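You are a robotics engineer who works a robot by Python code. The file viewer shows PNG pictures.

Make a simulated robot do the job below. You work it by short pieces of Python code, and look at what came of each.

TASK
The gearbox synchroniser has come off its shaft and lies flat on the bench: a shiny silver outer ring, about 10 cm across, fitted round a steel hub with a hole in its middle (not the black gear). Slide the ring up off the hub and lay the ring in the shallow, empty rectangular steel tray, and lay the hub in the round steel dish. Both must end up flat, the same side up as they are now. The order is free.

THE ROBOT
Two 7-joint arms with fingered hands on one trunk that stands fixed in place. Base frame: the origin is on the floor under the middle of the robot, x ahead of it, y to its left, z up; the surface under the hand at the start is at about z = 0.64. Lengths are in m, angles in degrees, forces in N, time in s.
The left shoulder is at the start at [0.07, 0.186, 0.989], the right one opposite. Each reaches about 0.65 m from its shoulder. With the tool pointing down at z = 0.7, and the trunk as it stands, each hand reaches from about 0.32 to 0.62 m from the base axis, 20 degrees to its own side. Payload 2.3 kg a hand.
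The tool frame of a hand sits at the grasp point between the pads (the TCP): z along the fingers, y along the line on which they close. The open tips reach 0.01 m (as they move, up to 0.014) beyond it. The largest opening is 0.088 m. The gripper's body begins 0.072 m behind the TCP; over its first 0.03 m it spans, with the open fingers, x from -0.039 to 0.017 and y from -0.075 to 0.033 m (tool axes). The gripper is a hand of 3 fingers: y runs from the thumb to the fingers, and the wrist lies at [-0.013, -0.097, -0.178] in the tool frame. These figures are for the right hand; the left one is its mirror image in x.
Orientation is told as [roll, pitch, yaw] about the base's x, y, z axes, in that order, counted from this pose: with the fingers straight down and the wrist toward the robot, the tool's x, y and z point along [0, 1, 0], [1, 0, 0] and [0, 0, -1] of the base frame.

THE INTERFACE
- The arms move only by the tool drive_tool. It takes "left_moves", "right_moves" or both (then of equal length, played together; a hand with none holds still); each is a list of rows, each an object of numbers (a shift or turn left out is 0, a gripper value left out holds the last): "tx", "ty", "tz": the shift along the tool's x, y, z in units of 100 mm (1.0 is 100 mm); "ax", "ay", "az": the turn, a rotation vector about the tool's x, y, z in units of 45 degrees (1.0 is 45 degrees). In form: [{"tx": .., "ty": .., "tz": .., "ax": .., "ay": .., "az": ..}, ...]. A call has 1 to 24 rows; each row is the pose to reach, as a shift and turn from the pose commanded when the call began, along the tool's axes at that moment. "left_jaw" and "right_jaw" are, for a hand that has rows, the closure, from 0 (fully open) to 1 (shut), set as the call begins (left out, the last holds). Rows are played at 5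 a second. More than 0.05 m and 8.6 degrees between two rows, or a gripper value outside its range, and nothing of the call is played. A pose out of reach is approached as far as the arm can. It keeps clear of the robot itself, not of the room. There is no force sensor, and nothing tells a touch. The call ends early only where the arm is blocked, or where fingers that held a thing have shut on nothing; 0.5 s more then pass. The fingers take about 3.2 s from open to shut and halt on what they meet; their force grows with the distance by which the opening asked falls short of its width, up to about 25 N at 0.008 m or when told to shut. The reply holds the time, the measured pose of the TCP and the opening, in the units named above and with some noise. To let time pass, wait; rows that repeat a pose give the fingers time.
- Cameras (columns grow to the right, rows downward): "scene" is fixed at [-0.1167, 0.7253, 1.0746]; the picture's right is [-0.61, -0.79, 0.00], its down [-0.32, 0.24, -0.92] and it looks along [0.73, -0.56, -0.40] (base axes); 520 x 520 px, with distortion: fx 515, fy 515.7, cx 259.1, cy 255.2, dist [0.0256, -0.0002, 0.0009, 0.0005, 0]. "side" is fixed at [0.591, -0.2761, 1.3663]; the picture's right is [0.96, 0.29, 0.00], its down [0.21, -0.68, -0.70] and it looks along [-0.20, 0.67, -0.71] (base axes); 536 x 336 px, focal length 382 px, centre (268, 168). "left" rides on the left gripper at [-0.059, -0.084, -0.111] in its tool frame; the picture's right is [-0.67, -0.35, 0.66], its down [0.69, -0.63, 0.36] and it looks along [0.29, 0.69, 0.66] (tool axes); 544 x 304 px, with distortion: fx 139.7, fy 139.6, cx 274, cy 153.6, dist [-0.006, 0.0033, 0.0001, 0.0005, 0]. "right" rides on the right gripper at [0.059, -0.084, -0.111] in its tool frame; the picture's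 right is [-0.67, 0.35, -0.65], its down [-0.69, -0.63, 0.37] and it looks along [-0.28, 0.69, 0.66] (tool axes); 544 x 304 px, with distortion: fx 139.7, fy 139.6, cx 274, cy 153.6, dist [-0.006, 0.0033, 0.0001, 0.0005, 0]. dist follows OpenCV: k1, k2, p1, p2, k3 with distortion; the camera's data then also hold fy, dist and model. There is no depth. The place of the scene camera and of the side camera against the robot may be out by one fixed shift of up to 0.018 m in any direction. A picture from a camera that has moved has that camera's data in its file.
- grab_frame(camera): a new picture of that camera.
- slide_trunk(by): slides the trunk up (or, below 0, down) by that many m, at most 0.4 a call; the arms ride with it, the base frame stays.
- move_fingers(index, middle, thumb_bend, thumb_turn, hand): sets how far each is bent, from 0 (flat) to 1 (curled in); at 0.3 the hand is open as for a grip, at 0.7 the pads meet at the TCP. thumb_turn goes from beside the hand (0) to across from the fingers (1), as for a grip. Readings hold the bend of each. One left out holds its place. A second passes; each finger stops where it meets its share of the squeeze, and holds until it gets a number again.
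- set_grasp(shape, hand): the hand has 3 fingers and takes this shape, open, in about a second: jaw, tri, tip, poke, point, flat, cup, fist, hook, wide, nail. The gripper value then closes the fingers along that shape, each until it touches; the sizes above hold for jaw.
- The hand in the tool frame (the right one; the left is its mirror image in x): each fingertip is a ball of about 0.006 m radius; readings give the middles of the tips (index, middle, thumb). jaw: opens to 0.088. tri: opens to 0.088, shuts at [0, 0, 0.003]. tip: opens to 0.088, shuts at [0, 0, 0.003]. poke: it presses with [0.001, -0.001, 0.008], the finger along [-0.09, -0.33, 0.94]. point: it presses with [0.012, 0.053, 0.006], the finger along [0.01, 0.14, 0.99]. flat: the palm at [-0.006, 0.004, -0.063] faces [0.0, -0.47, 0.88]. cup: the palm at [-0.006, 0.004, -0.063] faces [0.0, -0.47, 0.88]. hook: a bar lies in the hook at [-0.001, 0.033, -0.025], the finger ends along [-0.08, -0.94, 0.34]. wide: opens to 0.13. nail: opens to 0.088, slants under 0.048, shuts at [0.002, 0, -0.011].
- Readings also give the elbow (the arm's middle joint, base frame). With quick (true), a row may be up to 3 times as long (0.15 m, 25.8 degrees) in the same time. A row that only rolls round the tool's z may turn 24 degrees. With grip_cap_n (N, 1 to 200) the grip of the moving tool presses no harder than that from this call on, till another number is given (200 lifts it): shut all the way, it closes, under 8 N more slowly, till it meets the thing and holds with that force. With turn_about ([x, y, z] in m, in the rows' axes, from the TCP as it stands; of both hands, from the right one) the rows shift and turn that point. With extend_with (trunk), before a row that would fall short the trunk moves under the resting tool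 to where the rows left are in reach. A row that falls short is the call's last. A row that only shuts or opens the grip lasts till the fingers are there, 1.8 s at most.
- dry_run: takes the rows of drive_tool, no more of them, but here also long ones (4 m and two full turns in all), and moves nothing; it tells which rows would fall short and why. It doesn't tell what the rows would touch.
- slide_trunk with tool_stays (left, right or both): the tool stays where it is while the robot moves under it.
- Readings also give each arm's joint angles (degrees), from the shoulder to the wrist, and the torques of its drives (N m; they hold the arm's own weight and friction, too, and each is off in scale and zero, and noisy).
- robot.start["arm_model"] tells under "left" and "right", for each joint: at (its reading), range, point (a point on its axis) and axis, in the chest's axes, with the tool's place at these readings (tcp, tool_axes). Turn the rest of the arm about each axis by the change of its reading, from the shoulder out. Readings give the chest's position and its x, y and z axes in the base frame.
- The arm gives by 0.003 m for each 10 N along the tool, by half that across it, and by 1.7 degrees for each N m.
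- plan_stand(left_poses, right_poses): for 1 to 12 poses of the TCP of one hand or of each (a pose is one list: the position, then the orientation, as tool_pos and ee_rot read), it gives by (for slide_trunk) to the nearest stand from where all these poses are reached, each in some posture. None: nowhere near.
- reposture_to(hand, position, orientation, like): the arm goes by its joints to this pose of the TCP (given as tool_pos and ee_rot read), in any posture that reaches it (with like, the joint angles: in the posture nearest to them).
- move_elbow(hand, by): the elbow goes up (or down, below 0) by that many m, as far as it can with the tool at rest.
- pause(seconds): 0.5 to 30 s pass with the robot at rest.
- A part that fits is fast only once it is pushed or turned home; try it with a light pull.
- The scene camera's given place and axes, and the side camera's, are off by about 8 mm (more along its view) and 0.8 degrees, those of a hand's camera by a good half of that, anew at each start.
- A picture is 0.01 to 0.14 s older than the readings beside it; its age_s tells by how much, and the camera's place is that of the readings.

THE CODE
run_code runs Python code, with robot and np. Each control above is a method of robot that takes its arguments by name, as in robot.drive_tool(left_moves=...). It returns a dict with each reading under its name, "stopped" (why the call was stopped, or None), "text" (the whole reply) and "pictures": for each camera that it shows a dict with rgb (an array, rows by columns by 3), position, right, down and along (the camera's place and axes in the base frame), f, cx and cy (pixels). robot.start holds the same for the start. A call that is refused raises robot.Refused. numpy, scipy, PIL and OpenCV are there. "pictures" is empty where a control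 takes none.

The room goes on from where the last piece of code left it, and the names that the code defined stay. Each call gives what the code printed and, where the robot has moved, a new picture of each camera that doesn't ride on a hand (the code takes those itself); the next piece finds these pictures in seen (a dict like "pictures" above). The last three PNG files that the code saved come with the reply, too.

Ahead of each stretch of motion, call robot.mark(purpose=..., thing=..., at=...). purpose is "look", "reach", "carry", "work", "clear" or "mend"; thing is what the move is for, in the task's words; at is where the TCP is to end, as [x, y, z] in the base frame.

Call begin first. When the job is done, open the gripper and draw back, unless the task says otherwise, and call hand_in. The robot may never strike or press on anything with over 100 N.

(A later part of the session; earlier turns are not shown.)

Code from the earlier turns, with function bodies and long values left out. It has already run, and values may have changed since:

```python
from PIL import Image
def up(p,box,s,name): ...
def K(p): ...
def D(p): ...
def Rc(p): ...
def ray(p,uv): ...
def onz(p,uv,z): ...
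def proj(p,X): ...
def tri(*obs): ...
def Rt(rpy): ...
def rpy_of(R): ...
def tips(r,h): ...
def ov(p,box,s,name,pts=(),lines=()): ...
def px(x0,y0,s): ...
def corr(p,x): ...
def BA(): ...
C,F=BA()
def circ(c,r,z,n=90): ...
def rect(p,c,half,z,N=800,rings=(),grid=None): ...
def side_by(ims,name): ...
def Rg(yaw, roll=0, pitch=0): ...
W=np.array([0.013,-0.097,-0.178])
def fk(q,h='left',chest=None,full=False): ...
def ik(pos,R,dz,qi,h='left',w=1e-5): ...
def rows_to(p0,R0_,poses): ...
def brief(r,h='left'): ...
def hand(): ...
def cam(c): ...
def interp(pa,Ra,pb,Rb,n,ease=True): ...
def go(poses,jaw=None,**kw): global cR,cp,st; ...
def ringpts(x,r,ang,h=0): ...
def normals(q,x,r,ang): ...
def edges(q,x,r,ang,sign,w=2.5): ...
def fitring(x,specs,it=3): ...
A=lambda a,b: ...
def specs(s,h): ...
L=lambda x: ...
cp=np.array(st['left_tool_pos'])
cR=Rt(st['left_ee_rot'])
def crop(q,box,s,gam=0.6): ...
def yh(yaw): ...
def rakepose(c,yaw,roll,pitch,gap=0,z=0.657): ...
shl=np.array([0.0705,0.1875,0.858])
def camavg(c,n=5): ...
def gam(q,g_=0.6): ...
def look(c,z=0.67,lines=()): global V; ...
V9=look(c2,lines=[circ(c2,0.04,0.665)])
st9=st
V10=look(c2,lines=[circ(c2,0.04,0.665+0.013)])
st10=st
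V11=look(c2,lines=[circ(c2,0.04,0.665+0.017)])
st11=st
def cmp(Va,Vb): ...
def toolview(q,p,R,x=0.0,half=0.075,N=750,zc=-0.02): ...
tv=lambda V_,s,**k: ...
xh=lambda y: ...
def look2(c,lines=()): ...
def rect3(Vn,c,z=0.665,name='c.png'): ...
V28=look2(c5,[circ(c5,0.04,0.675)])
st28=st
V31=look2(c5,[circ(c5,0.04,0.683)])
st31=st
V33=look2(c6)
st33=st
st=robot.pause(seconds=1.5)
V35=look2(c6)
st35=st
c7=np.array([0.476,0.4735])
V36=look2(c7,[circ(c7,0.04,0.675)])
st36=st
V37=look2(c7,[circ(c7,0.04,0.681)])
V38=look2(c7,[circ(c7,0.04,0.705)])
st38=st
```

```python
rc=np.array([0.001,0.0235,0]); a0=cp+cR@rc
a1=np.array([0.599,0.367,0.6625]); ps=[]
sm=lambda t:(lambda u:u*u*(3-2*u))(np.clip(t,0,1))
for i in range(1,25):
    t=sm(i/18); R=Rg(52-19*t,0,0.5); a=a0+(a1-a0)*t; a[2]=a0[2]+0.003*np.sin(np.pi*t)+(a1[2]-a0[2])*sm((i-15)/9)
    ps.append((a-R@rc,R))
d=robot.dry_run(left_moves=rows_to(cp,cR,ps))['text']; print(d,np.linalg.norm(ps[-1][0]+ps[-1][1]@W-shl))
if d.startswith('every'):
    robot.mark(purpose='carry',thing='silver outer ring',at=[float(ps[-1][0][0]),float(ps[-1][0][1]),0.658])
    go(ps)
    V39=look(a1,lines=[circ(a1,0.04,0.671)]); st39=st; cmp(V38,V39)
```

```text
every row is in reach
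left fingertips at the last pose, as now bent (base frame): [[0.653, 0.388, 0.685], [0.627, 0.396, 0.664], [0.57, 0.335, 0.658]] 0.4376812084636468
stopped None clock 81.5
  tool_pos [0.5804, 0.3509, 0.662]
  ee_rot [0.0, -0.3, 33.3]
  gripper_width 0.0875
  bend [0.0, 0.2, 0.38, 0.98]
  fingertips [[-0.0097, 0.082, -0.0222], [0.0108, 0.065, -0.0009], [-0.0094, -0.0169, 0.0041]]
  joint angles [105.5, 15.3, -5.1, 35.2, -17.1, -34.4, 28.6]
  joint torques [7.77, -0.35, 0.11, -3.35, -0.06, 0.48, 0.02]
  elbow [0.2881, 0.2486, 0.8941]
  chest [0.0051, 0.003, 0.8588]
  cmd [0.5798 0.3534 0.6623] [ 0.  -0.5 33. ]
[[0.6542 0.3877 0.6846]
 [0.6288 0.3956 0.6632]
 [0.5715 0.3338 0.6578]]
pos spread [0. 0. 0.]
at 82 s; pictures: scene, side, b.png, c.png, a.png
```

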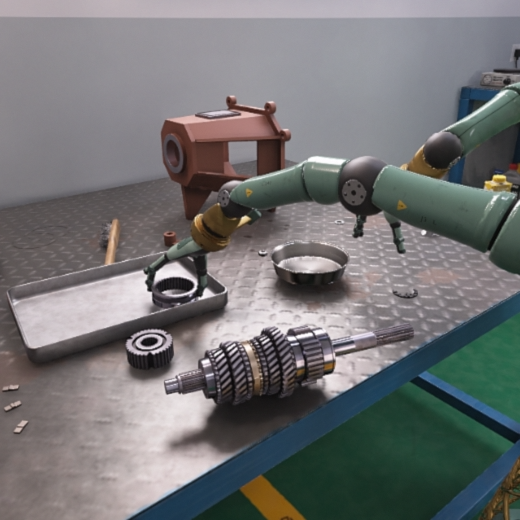

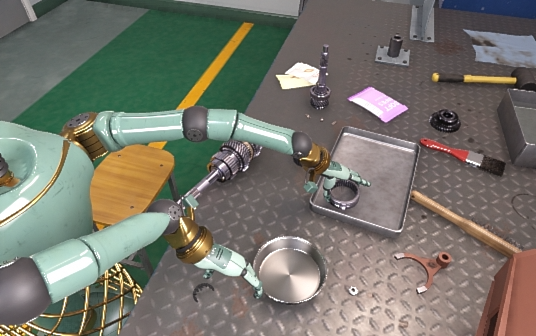

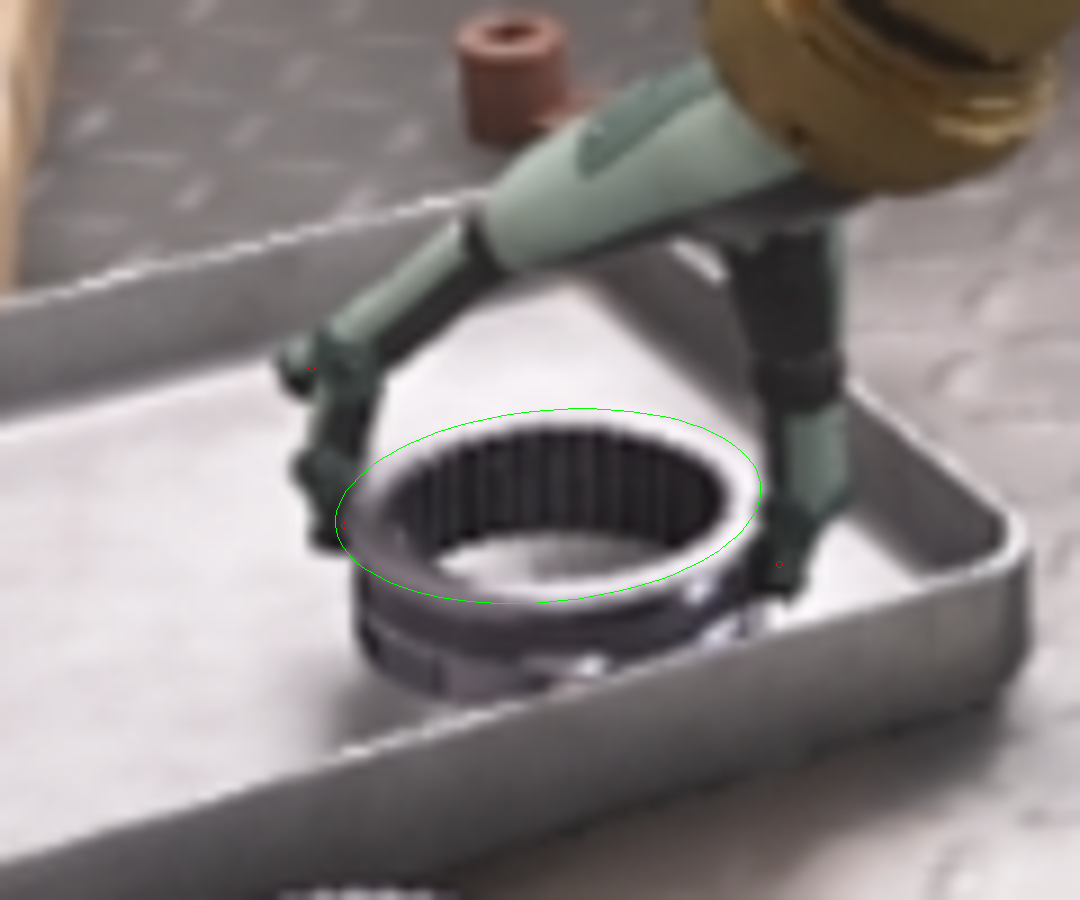

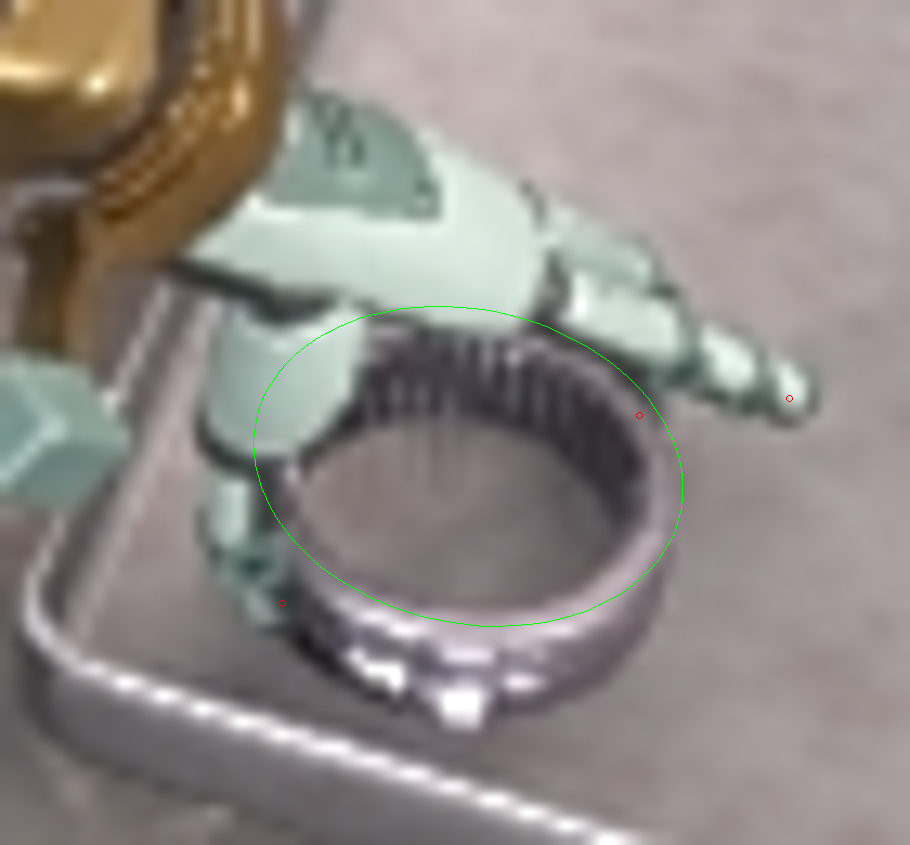

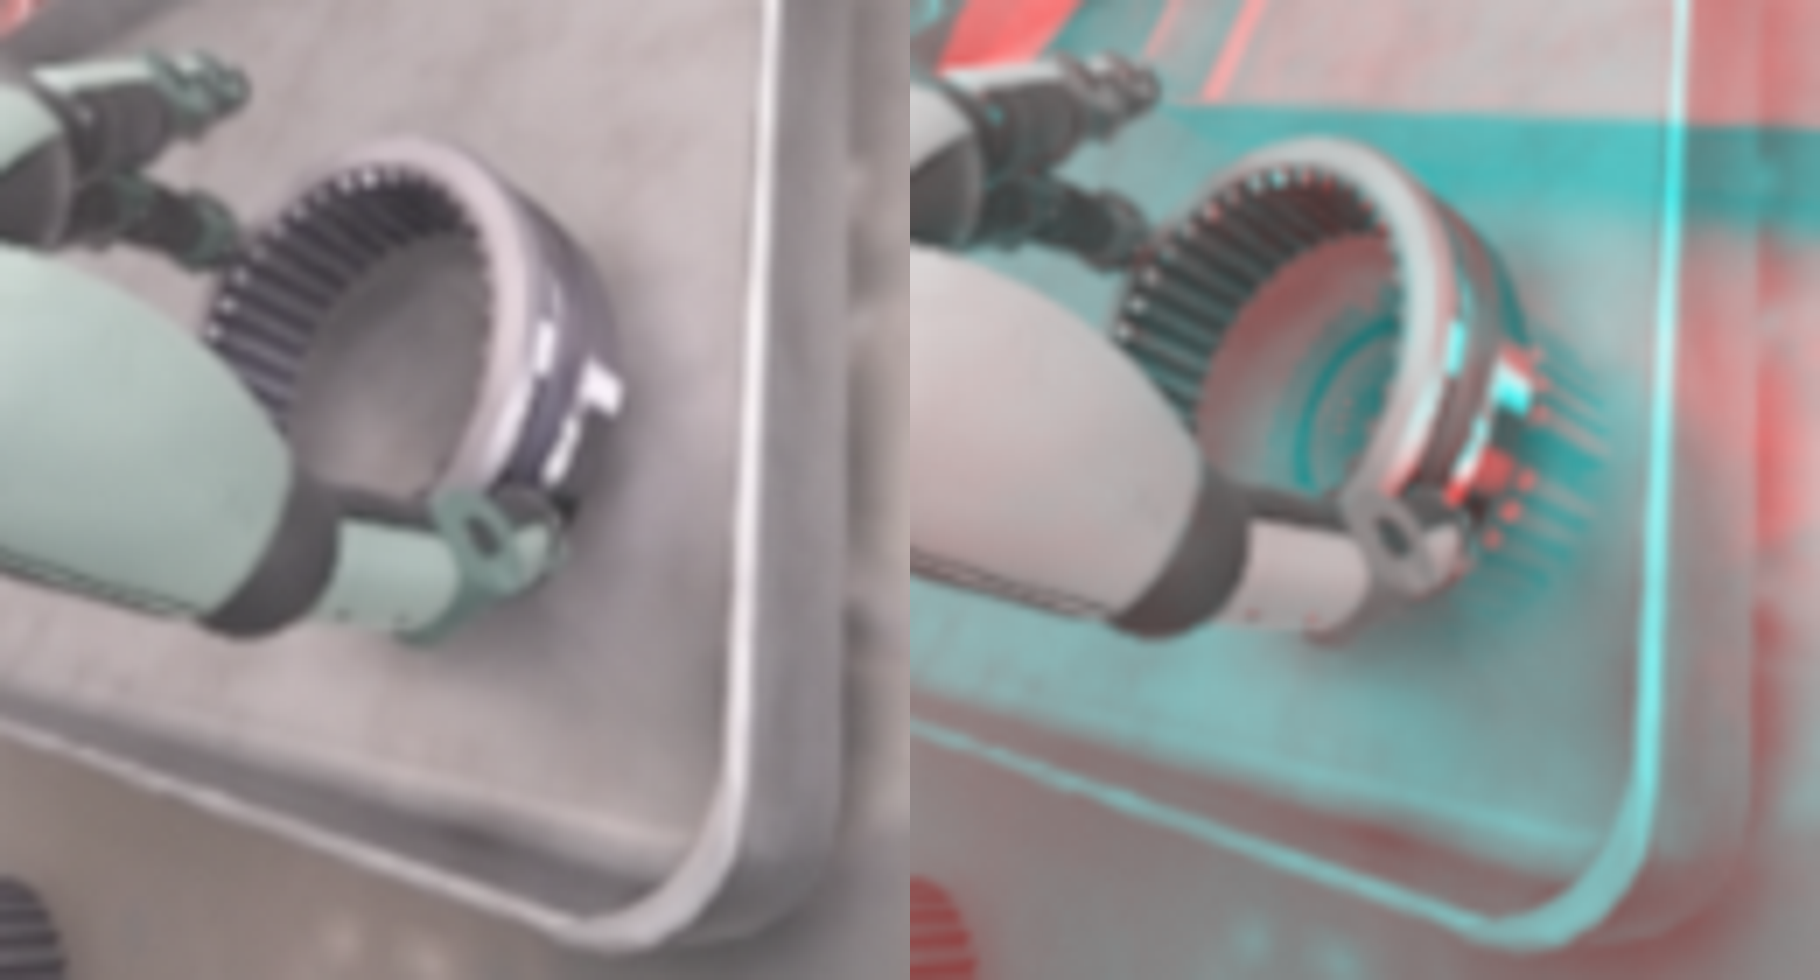

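```python
go(interp(cp,cR,cp+[0,0,-0.0035],cR,3))
robot.mark(purpose='clear',thing='silver outer ring',at=[float(cp[0]),float(cp[1]),0.70])
st=robot.move_fingers(middle=0.10,thumb_bend=0.55,thumb_turn=1.0,hand='left'); brief(st); print(tips(st,'left'))
V40=look(a1,lines=[circ(a1,0.04,0.667)]); st40=st; rect3(V40,a1,z=0.667,name='b.png')
```

```text
stopped None clock 82.4
  tool_pos [0.5801, 0.3507, 0.6615]
  ee_rot [-0.2, -0.6, 33.3]
  gripper_width 0.0868
  bend [0.0, 0.2, 0.38, 0.98]
  fingertips [[-0.0097, 0.082, -0.0222], [0.0108, 0.065, -0.0009], [-0.0094, -0.0169, 0.0041]]
  joint angles [104.4, 15.5, -4.7, 33.6, -16.9, -35.0, 28.2]
  joint torques [5.18, -0.26, 0.4, -1.61, 0.12, 0.03, -0.04]
  elbow [0.2906, 0.2487, 0.8904]
  chest [0.0044, 0.0011, 0.8591]
  cmd [0.5798 0.3534 0.6588] [ 0.  -0.5 33. ]
[[0.6537 0.3875 0.6846]
 [0.6285 0.3954 0.663 ]
 [0.5712 0.3336 0.6573]]
stopped None clock 84.3
  tool_pos [0.579, 0.351, 0.6593]
  ee_rot [-0.1, -0.7, 33.3]
  gripper_width 0.0977
  bend [0.0, 0.1, 0.55, 1.0]
  fingertips [[-0.0097, 0.082, -0.0222], [0.0093, 0.0786, -0.007], [0.0049, -0.0266, 0.0015]]
  joint angles [105.7, 15.2, -5.6, 37.0, -17.3, -32.8, 29.3]
  joint torques [7.66, -0.95, -0.25, -2.67, -0.07, 0.35, 0.06]
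  elbow [0.2896, 0.2476, 0.8963]
  chest [0.0046, 0.0024, 0.8587]
[[0.6526 0.3878 0.6825]
 [0.6395 0.4019 0.6672]
 [0.5541 0.3405 0.6575]]
pos spread [0. 0. 0.]
at 84 s; pictures: scene, side, a.png, c.png, b.png
```

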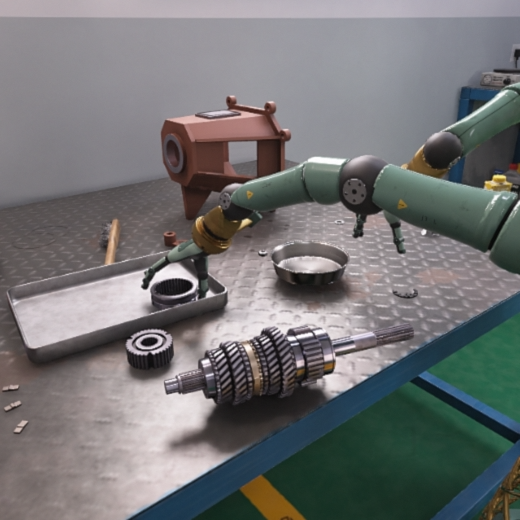

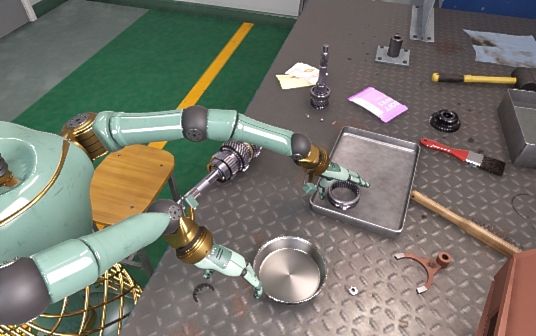

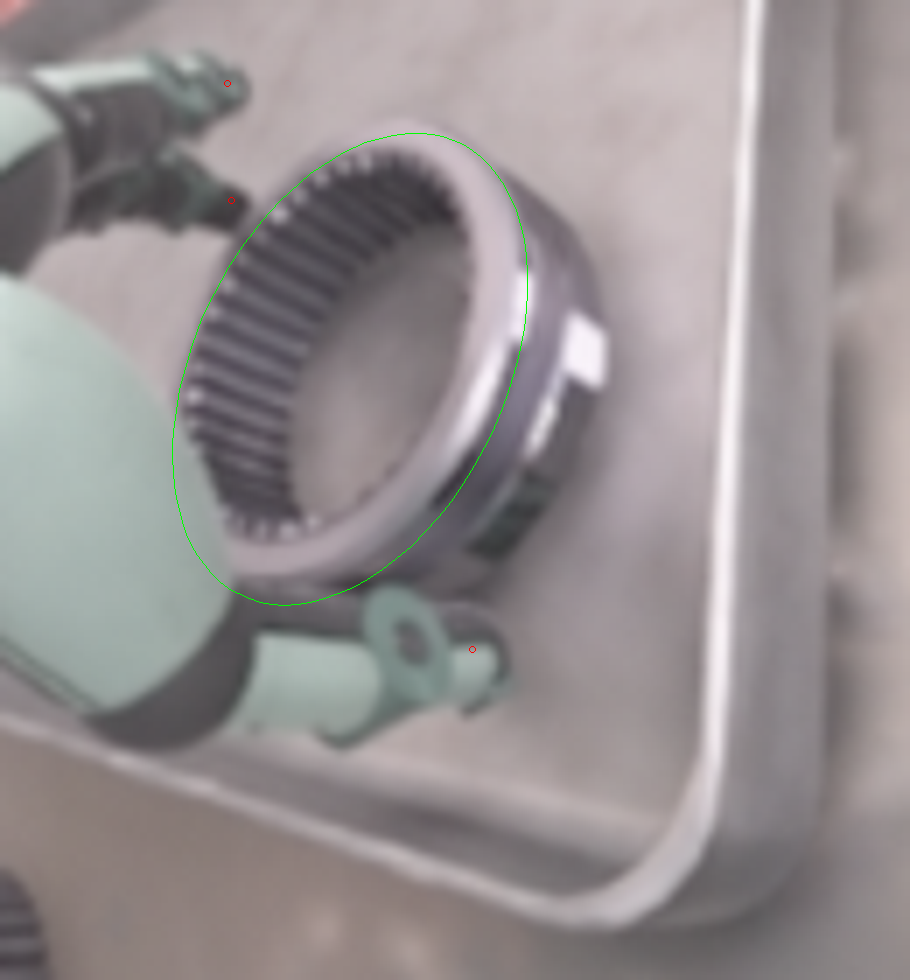

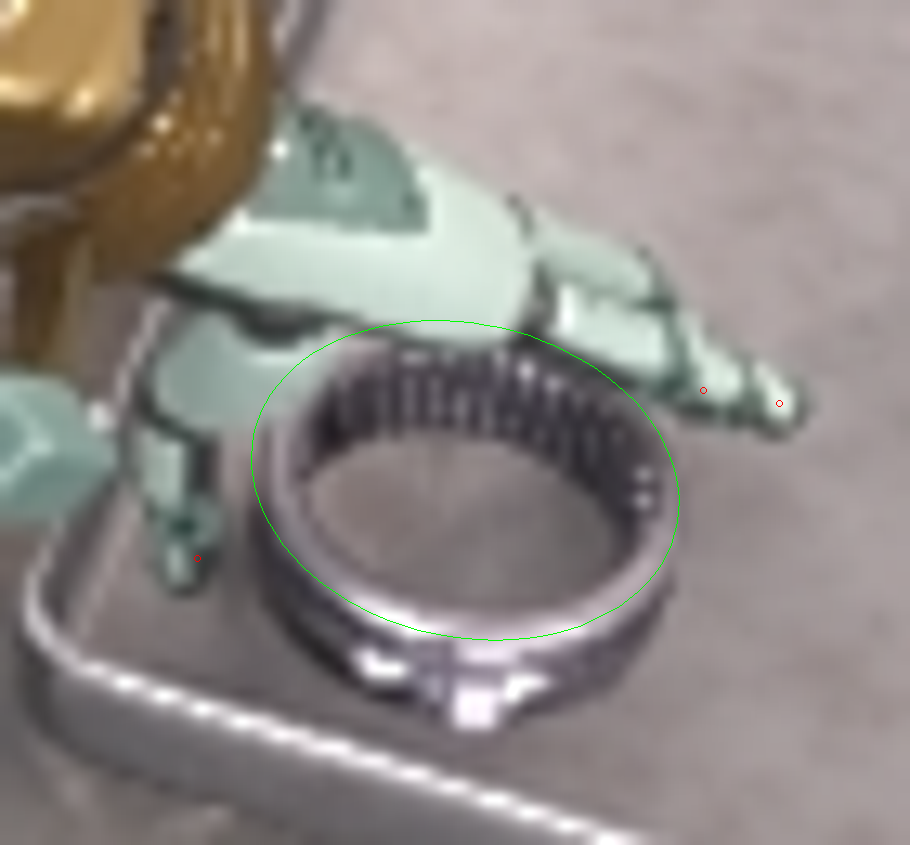

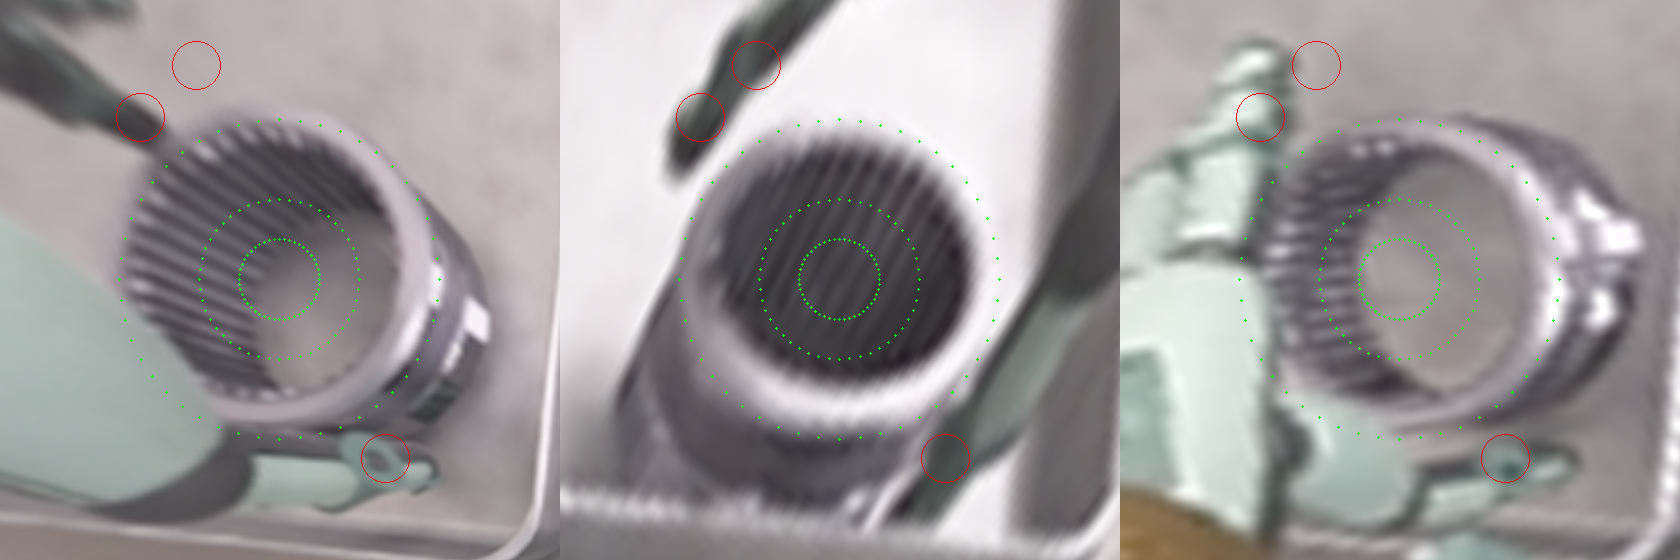

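```python
V={k:cam(k) for k in ('scene','side','left','right')}
hc=np.array([0.478,0.474])
side_by([Image.fromarray(np.asarray(V['scene']['rgb']).astype(np.uint8)).resize((900,900)),Image.fromarray(np.asarray(V['side']['rgb']).astype(np.uint8)).resize((1340,840))],'a.png')
side_by([Image.fromarray(np.asarray(gam(V[k])['rgb']).astype(np.uint8)).resize((1088,608)) for k in ('left','right')],'b.png')
side_by([rect(gam(V[k]),hc,0.06,0.665,600,rings=(.011,.019,.0325)) for k in ('left','scene','side')],'c.png')
```

```text
at 84 s; pictures: c.png
```

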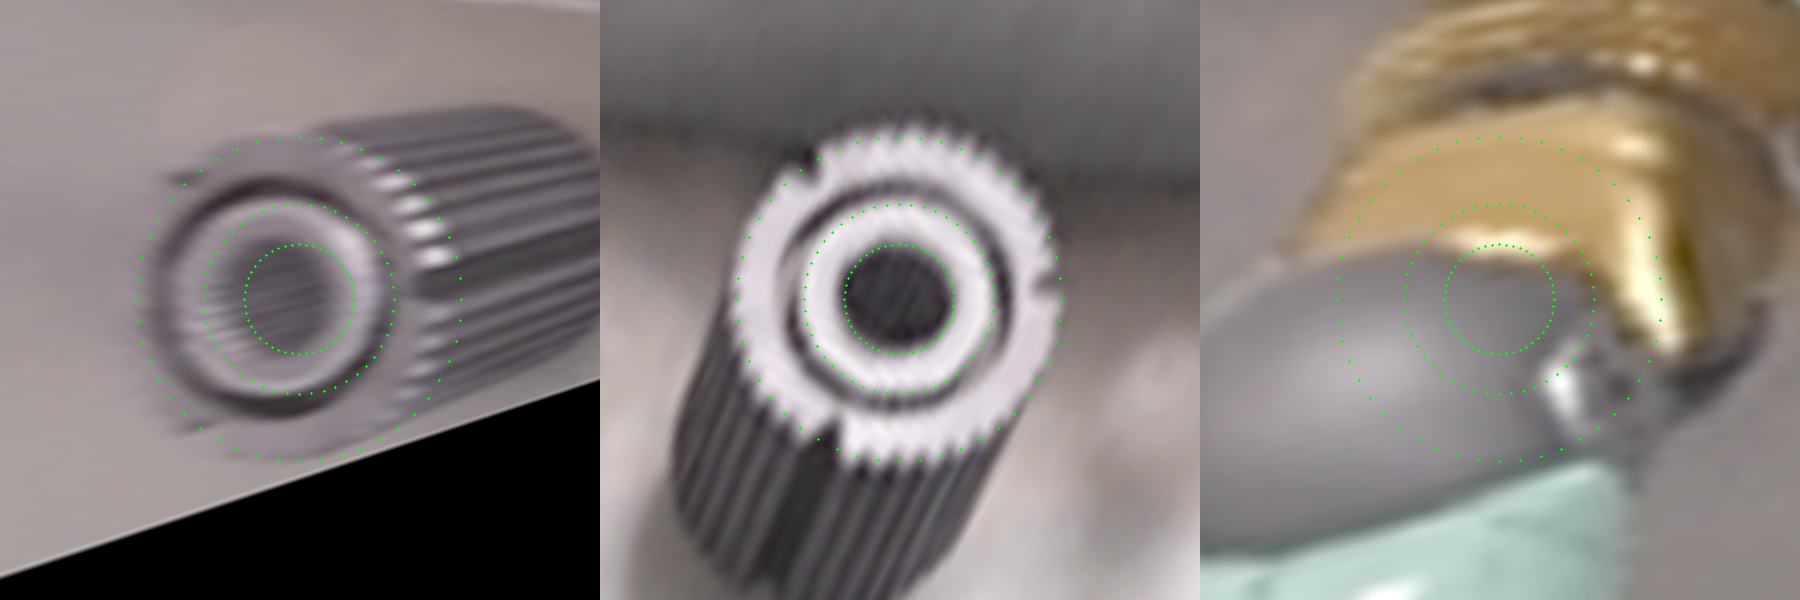

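```python
Image.open('a.png').save('a2.png'); Image.open('b.png').save('b2.png')
import os; print(os.getcwd())
```

```text
/workdir/runs/start0
at 84 s; pictures: none, as the robot has not moved
```

View /workdir/runs/start0/a2.png

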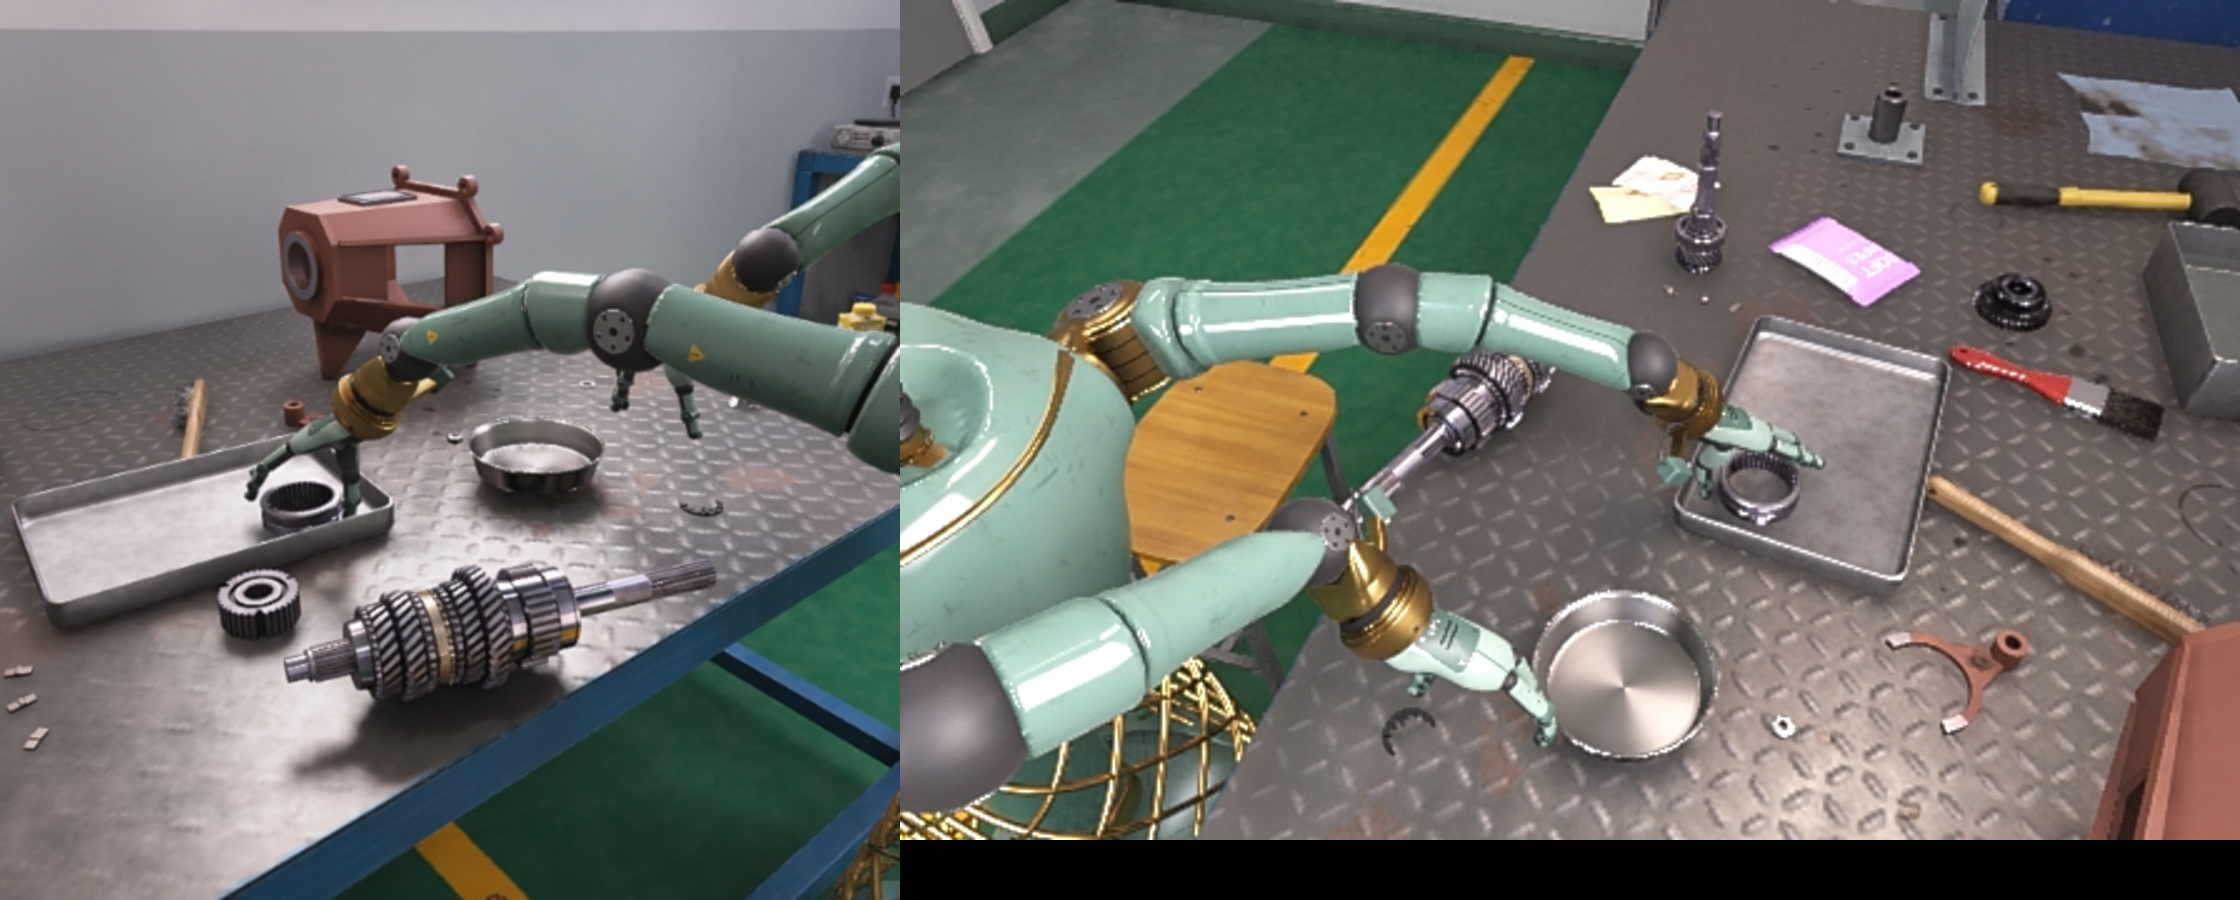

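View /workdir/runs/start0/b2.png

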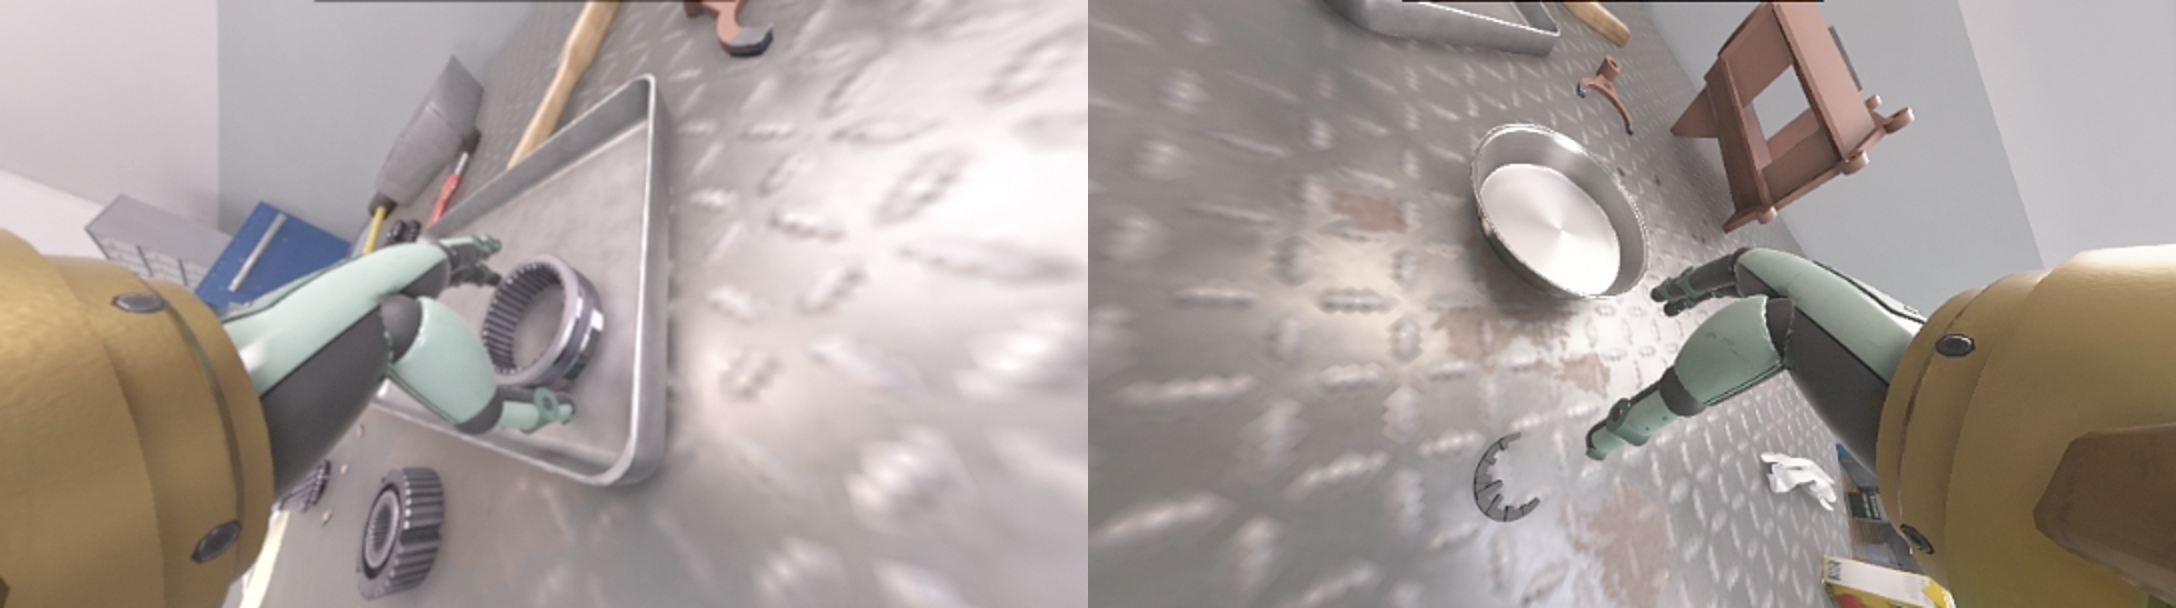

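```python
ims=[tv(Vx['scene'],sx) for Vx,sx in ((V9,st9),(V10,st10),(V11,st11))]
side_by(ims,'a.png')
ims=[tv(Vx['scene'],sx) for Vx,sx in ((V35,st35),(V36,st36),(V38,st38))]
side_by(ims,'b.png')
ims=[tv(Vx['scene'],sx) for Vx,sx in ((V28,st28),(V31,st31),(V33,st33))]
side_by(ims,'c.png')
```

```text
at 84 s; pictures: none, as the robot has not moved
```

View /workdir/runs/start0/a.png

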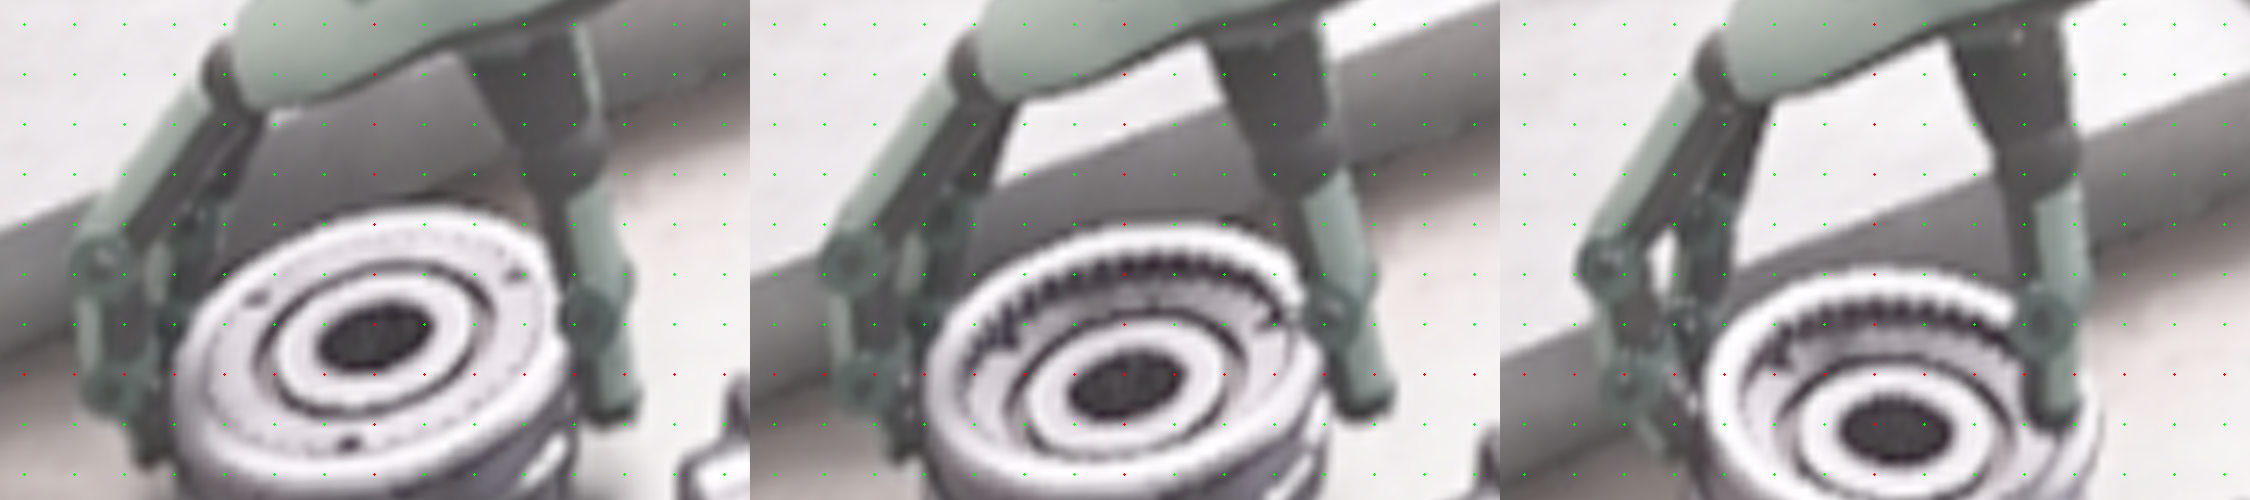

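View /workdir/runs/start0/b.png

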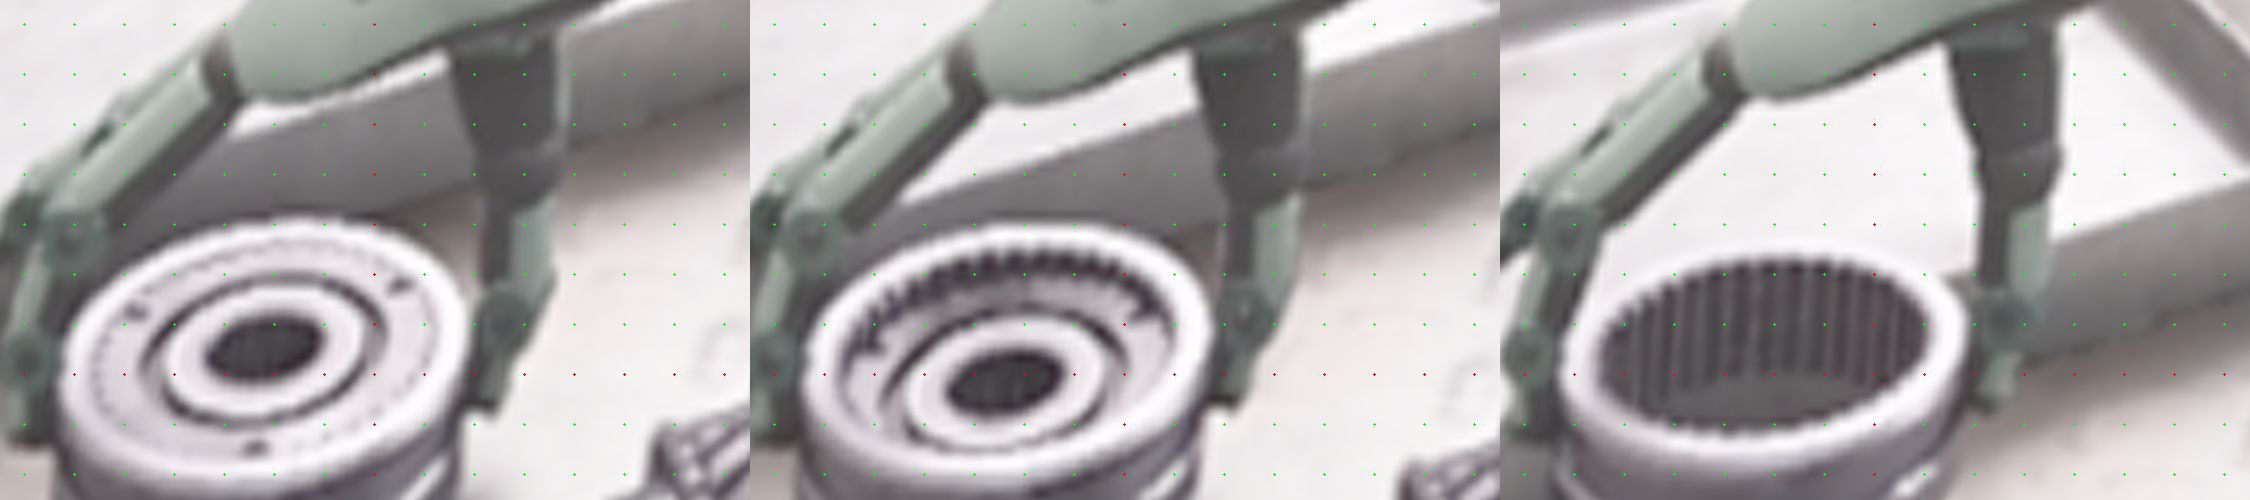

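View /workdir/runs/start0/c.png

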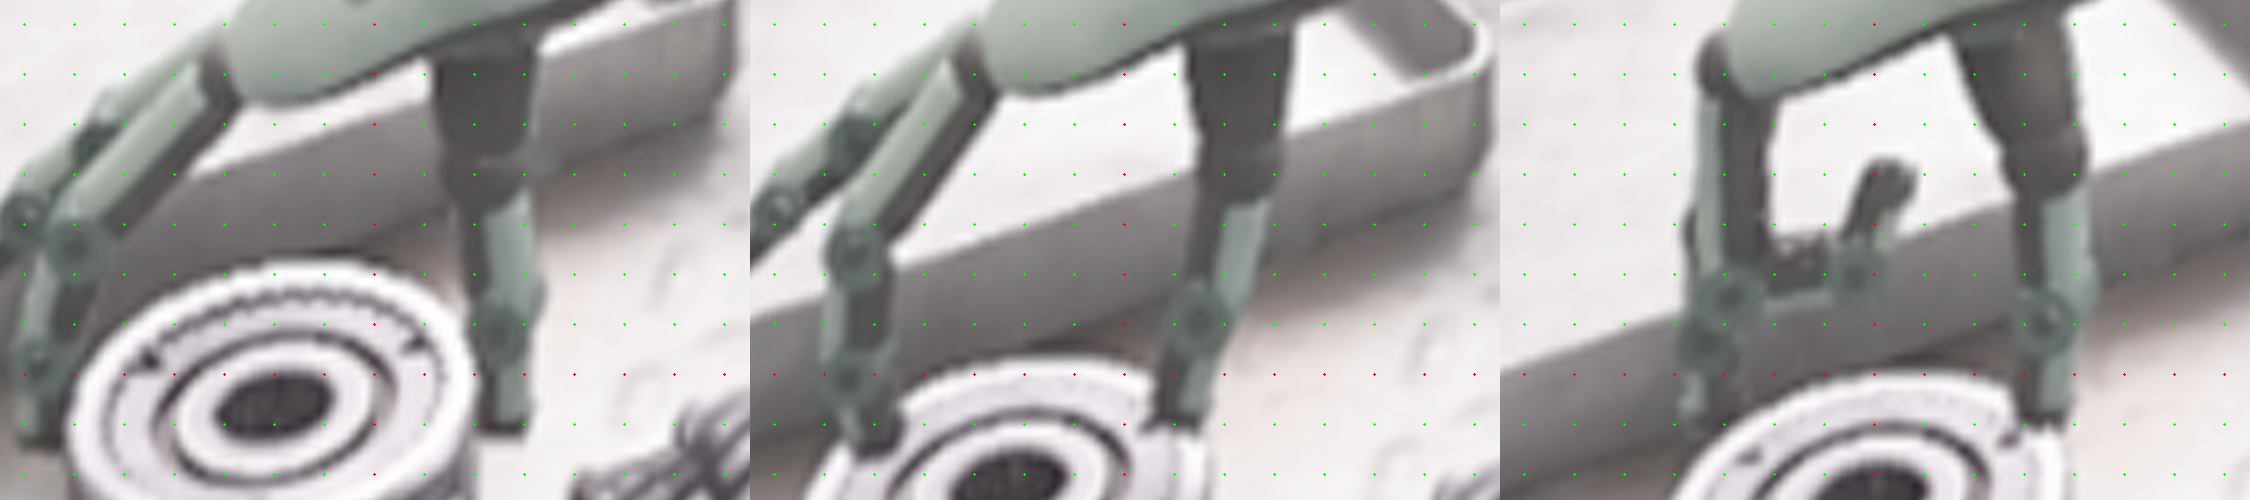

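```python
pl=np.array([cp[0],cp[1],0.700])
poses=interp(cp,cR,pl,cR,5)
print(robot.dry_run(left_moves=rows_to(cp,cR,poses))['text'])
robot.mark(purpose='clear',thing='silver outer ring',at=[float(x) for x in pl])
st41=go(poses)
if not st41['stopped'] and st41['left_tool_pos'][2]>0.696:
    hc=np.array([0.478,0.475])
    robot.mark(purpose='reach',thing='steel hub',at=[0.492,0.493,0.658])
    st=st42=robot.set_grasp(shape='jaw',hand='left'); brief(st)
V42={k:corr(camavg(k,3),C[k]) for k in('scene','side','left')}
side_by([rect(gam(V42[k]),hc,0.06,0.665,600,rings=(.011,.019,.0325)) for k in ('left','scene','side')],'c.png')
side_by([rect(gam(V42[k]),(0.6,0.366),0.08,0.668,600,rings=(.033,.041)) for k in ('left','scene','side')],'b.png')
```

```text
every row is in reach
left fingertips at the last pose, as now bent (base frame): [[0.653, 0.388, 0.723], [0.639, 0.402, 0.708], [0.554, 0.341, 0.698]]
stopped None clock 85.7
  tool_pos [0.5784, 0.3506, 0.6994]
  ee_rot [0.1, -0.5, 33.3]
  gripper_width 0.0977
  bend [0.0, 0.1, 0.55, 1.0]
  fingertips [[-0.0097, 0.082, -0.0222], [0.0093, 0.0786, -0.007], [0.0049, -0.0266, 0.0015]]
  joint angles [111.5, 15.1, -5.6, 37.1, -17.2, -38.2, 27.3]
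  joint torques [6.98, -1.23, -0.07, -2.86, -0.06, 0.37, 0.06]
  elbow [0.2839, 0.2444, 0.9168]
  chest [0.0046, 0.0024, 0.8587]
  cmd [0.5798 0.3534 0.7   ] [ 0.  -0.5 33. ]
[[0.6521 0.3874 0.7223]
 [0.6389 0.4015 0.7071]
 [0.5535 0.3401 0.6977]]
stopped None clock 86.6
  tool_pos [0.5785, 0.3506, 0.6993]
  ee_rot [0.1, -0.5, 33.3]
  gripper_width 0.0814
  bend [0.3, 0.29, 0.34, 0.98]
  fingertips [[-0.0046, 0.051, 0.0022], [0.0093, 0.0522, 0.0027], [0.0015, -0.0486, 0.0012]]
  joint angles [111.5, 15.1, -5.6, 37.2, -17.2, -38.1, 27.3]
  joint torques [7.37, -0.71, -0.08, -2.71, -0.06, 0.35, 0.06]
  elbow [0.2839, 0.2444, 0.9168]
  chest [0.0046, 0.0024, 0.8587]
pos spread [0. 0. 0.]
at 87 s; pictures: scene, side, c.png, b.png
```

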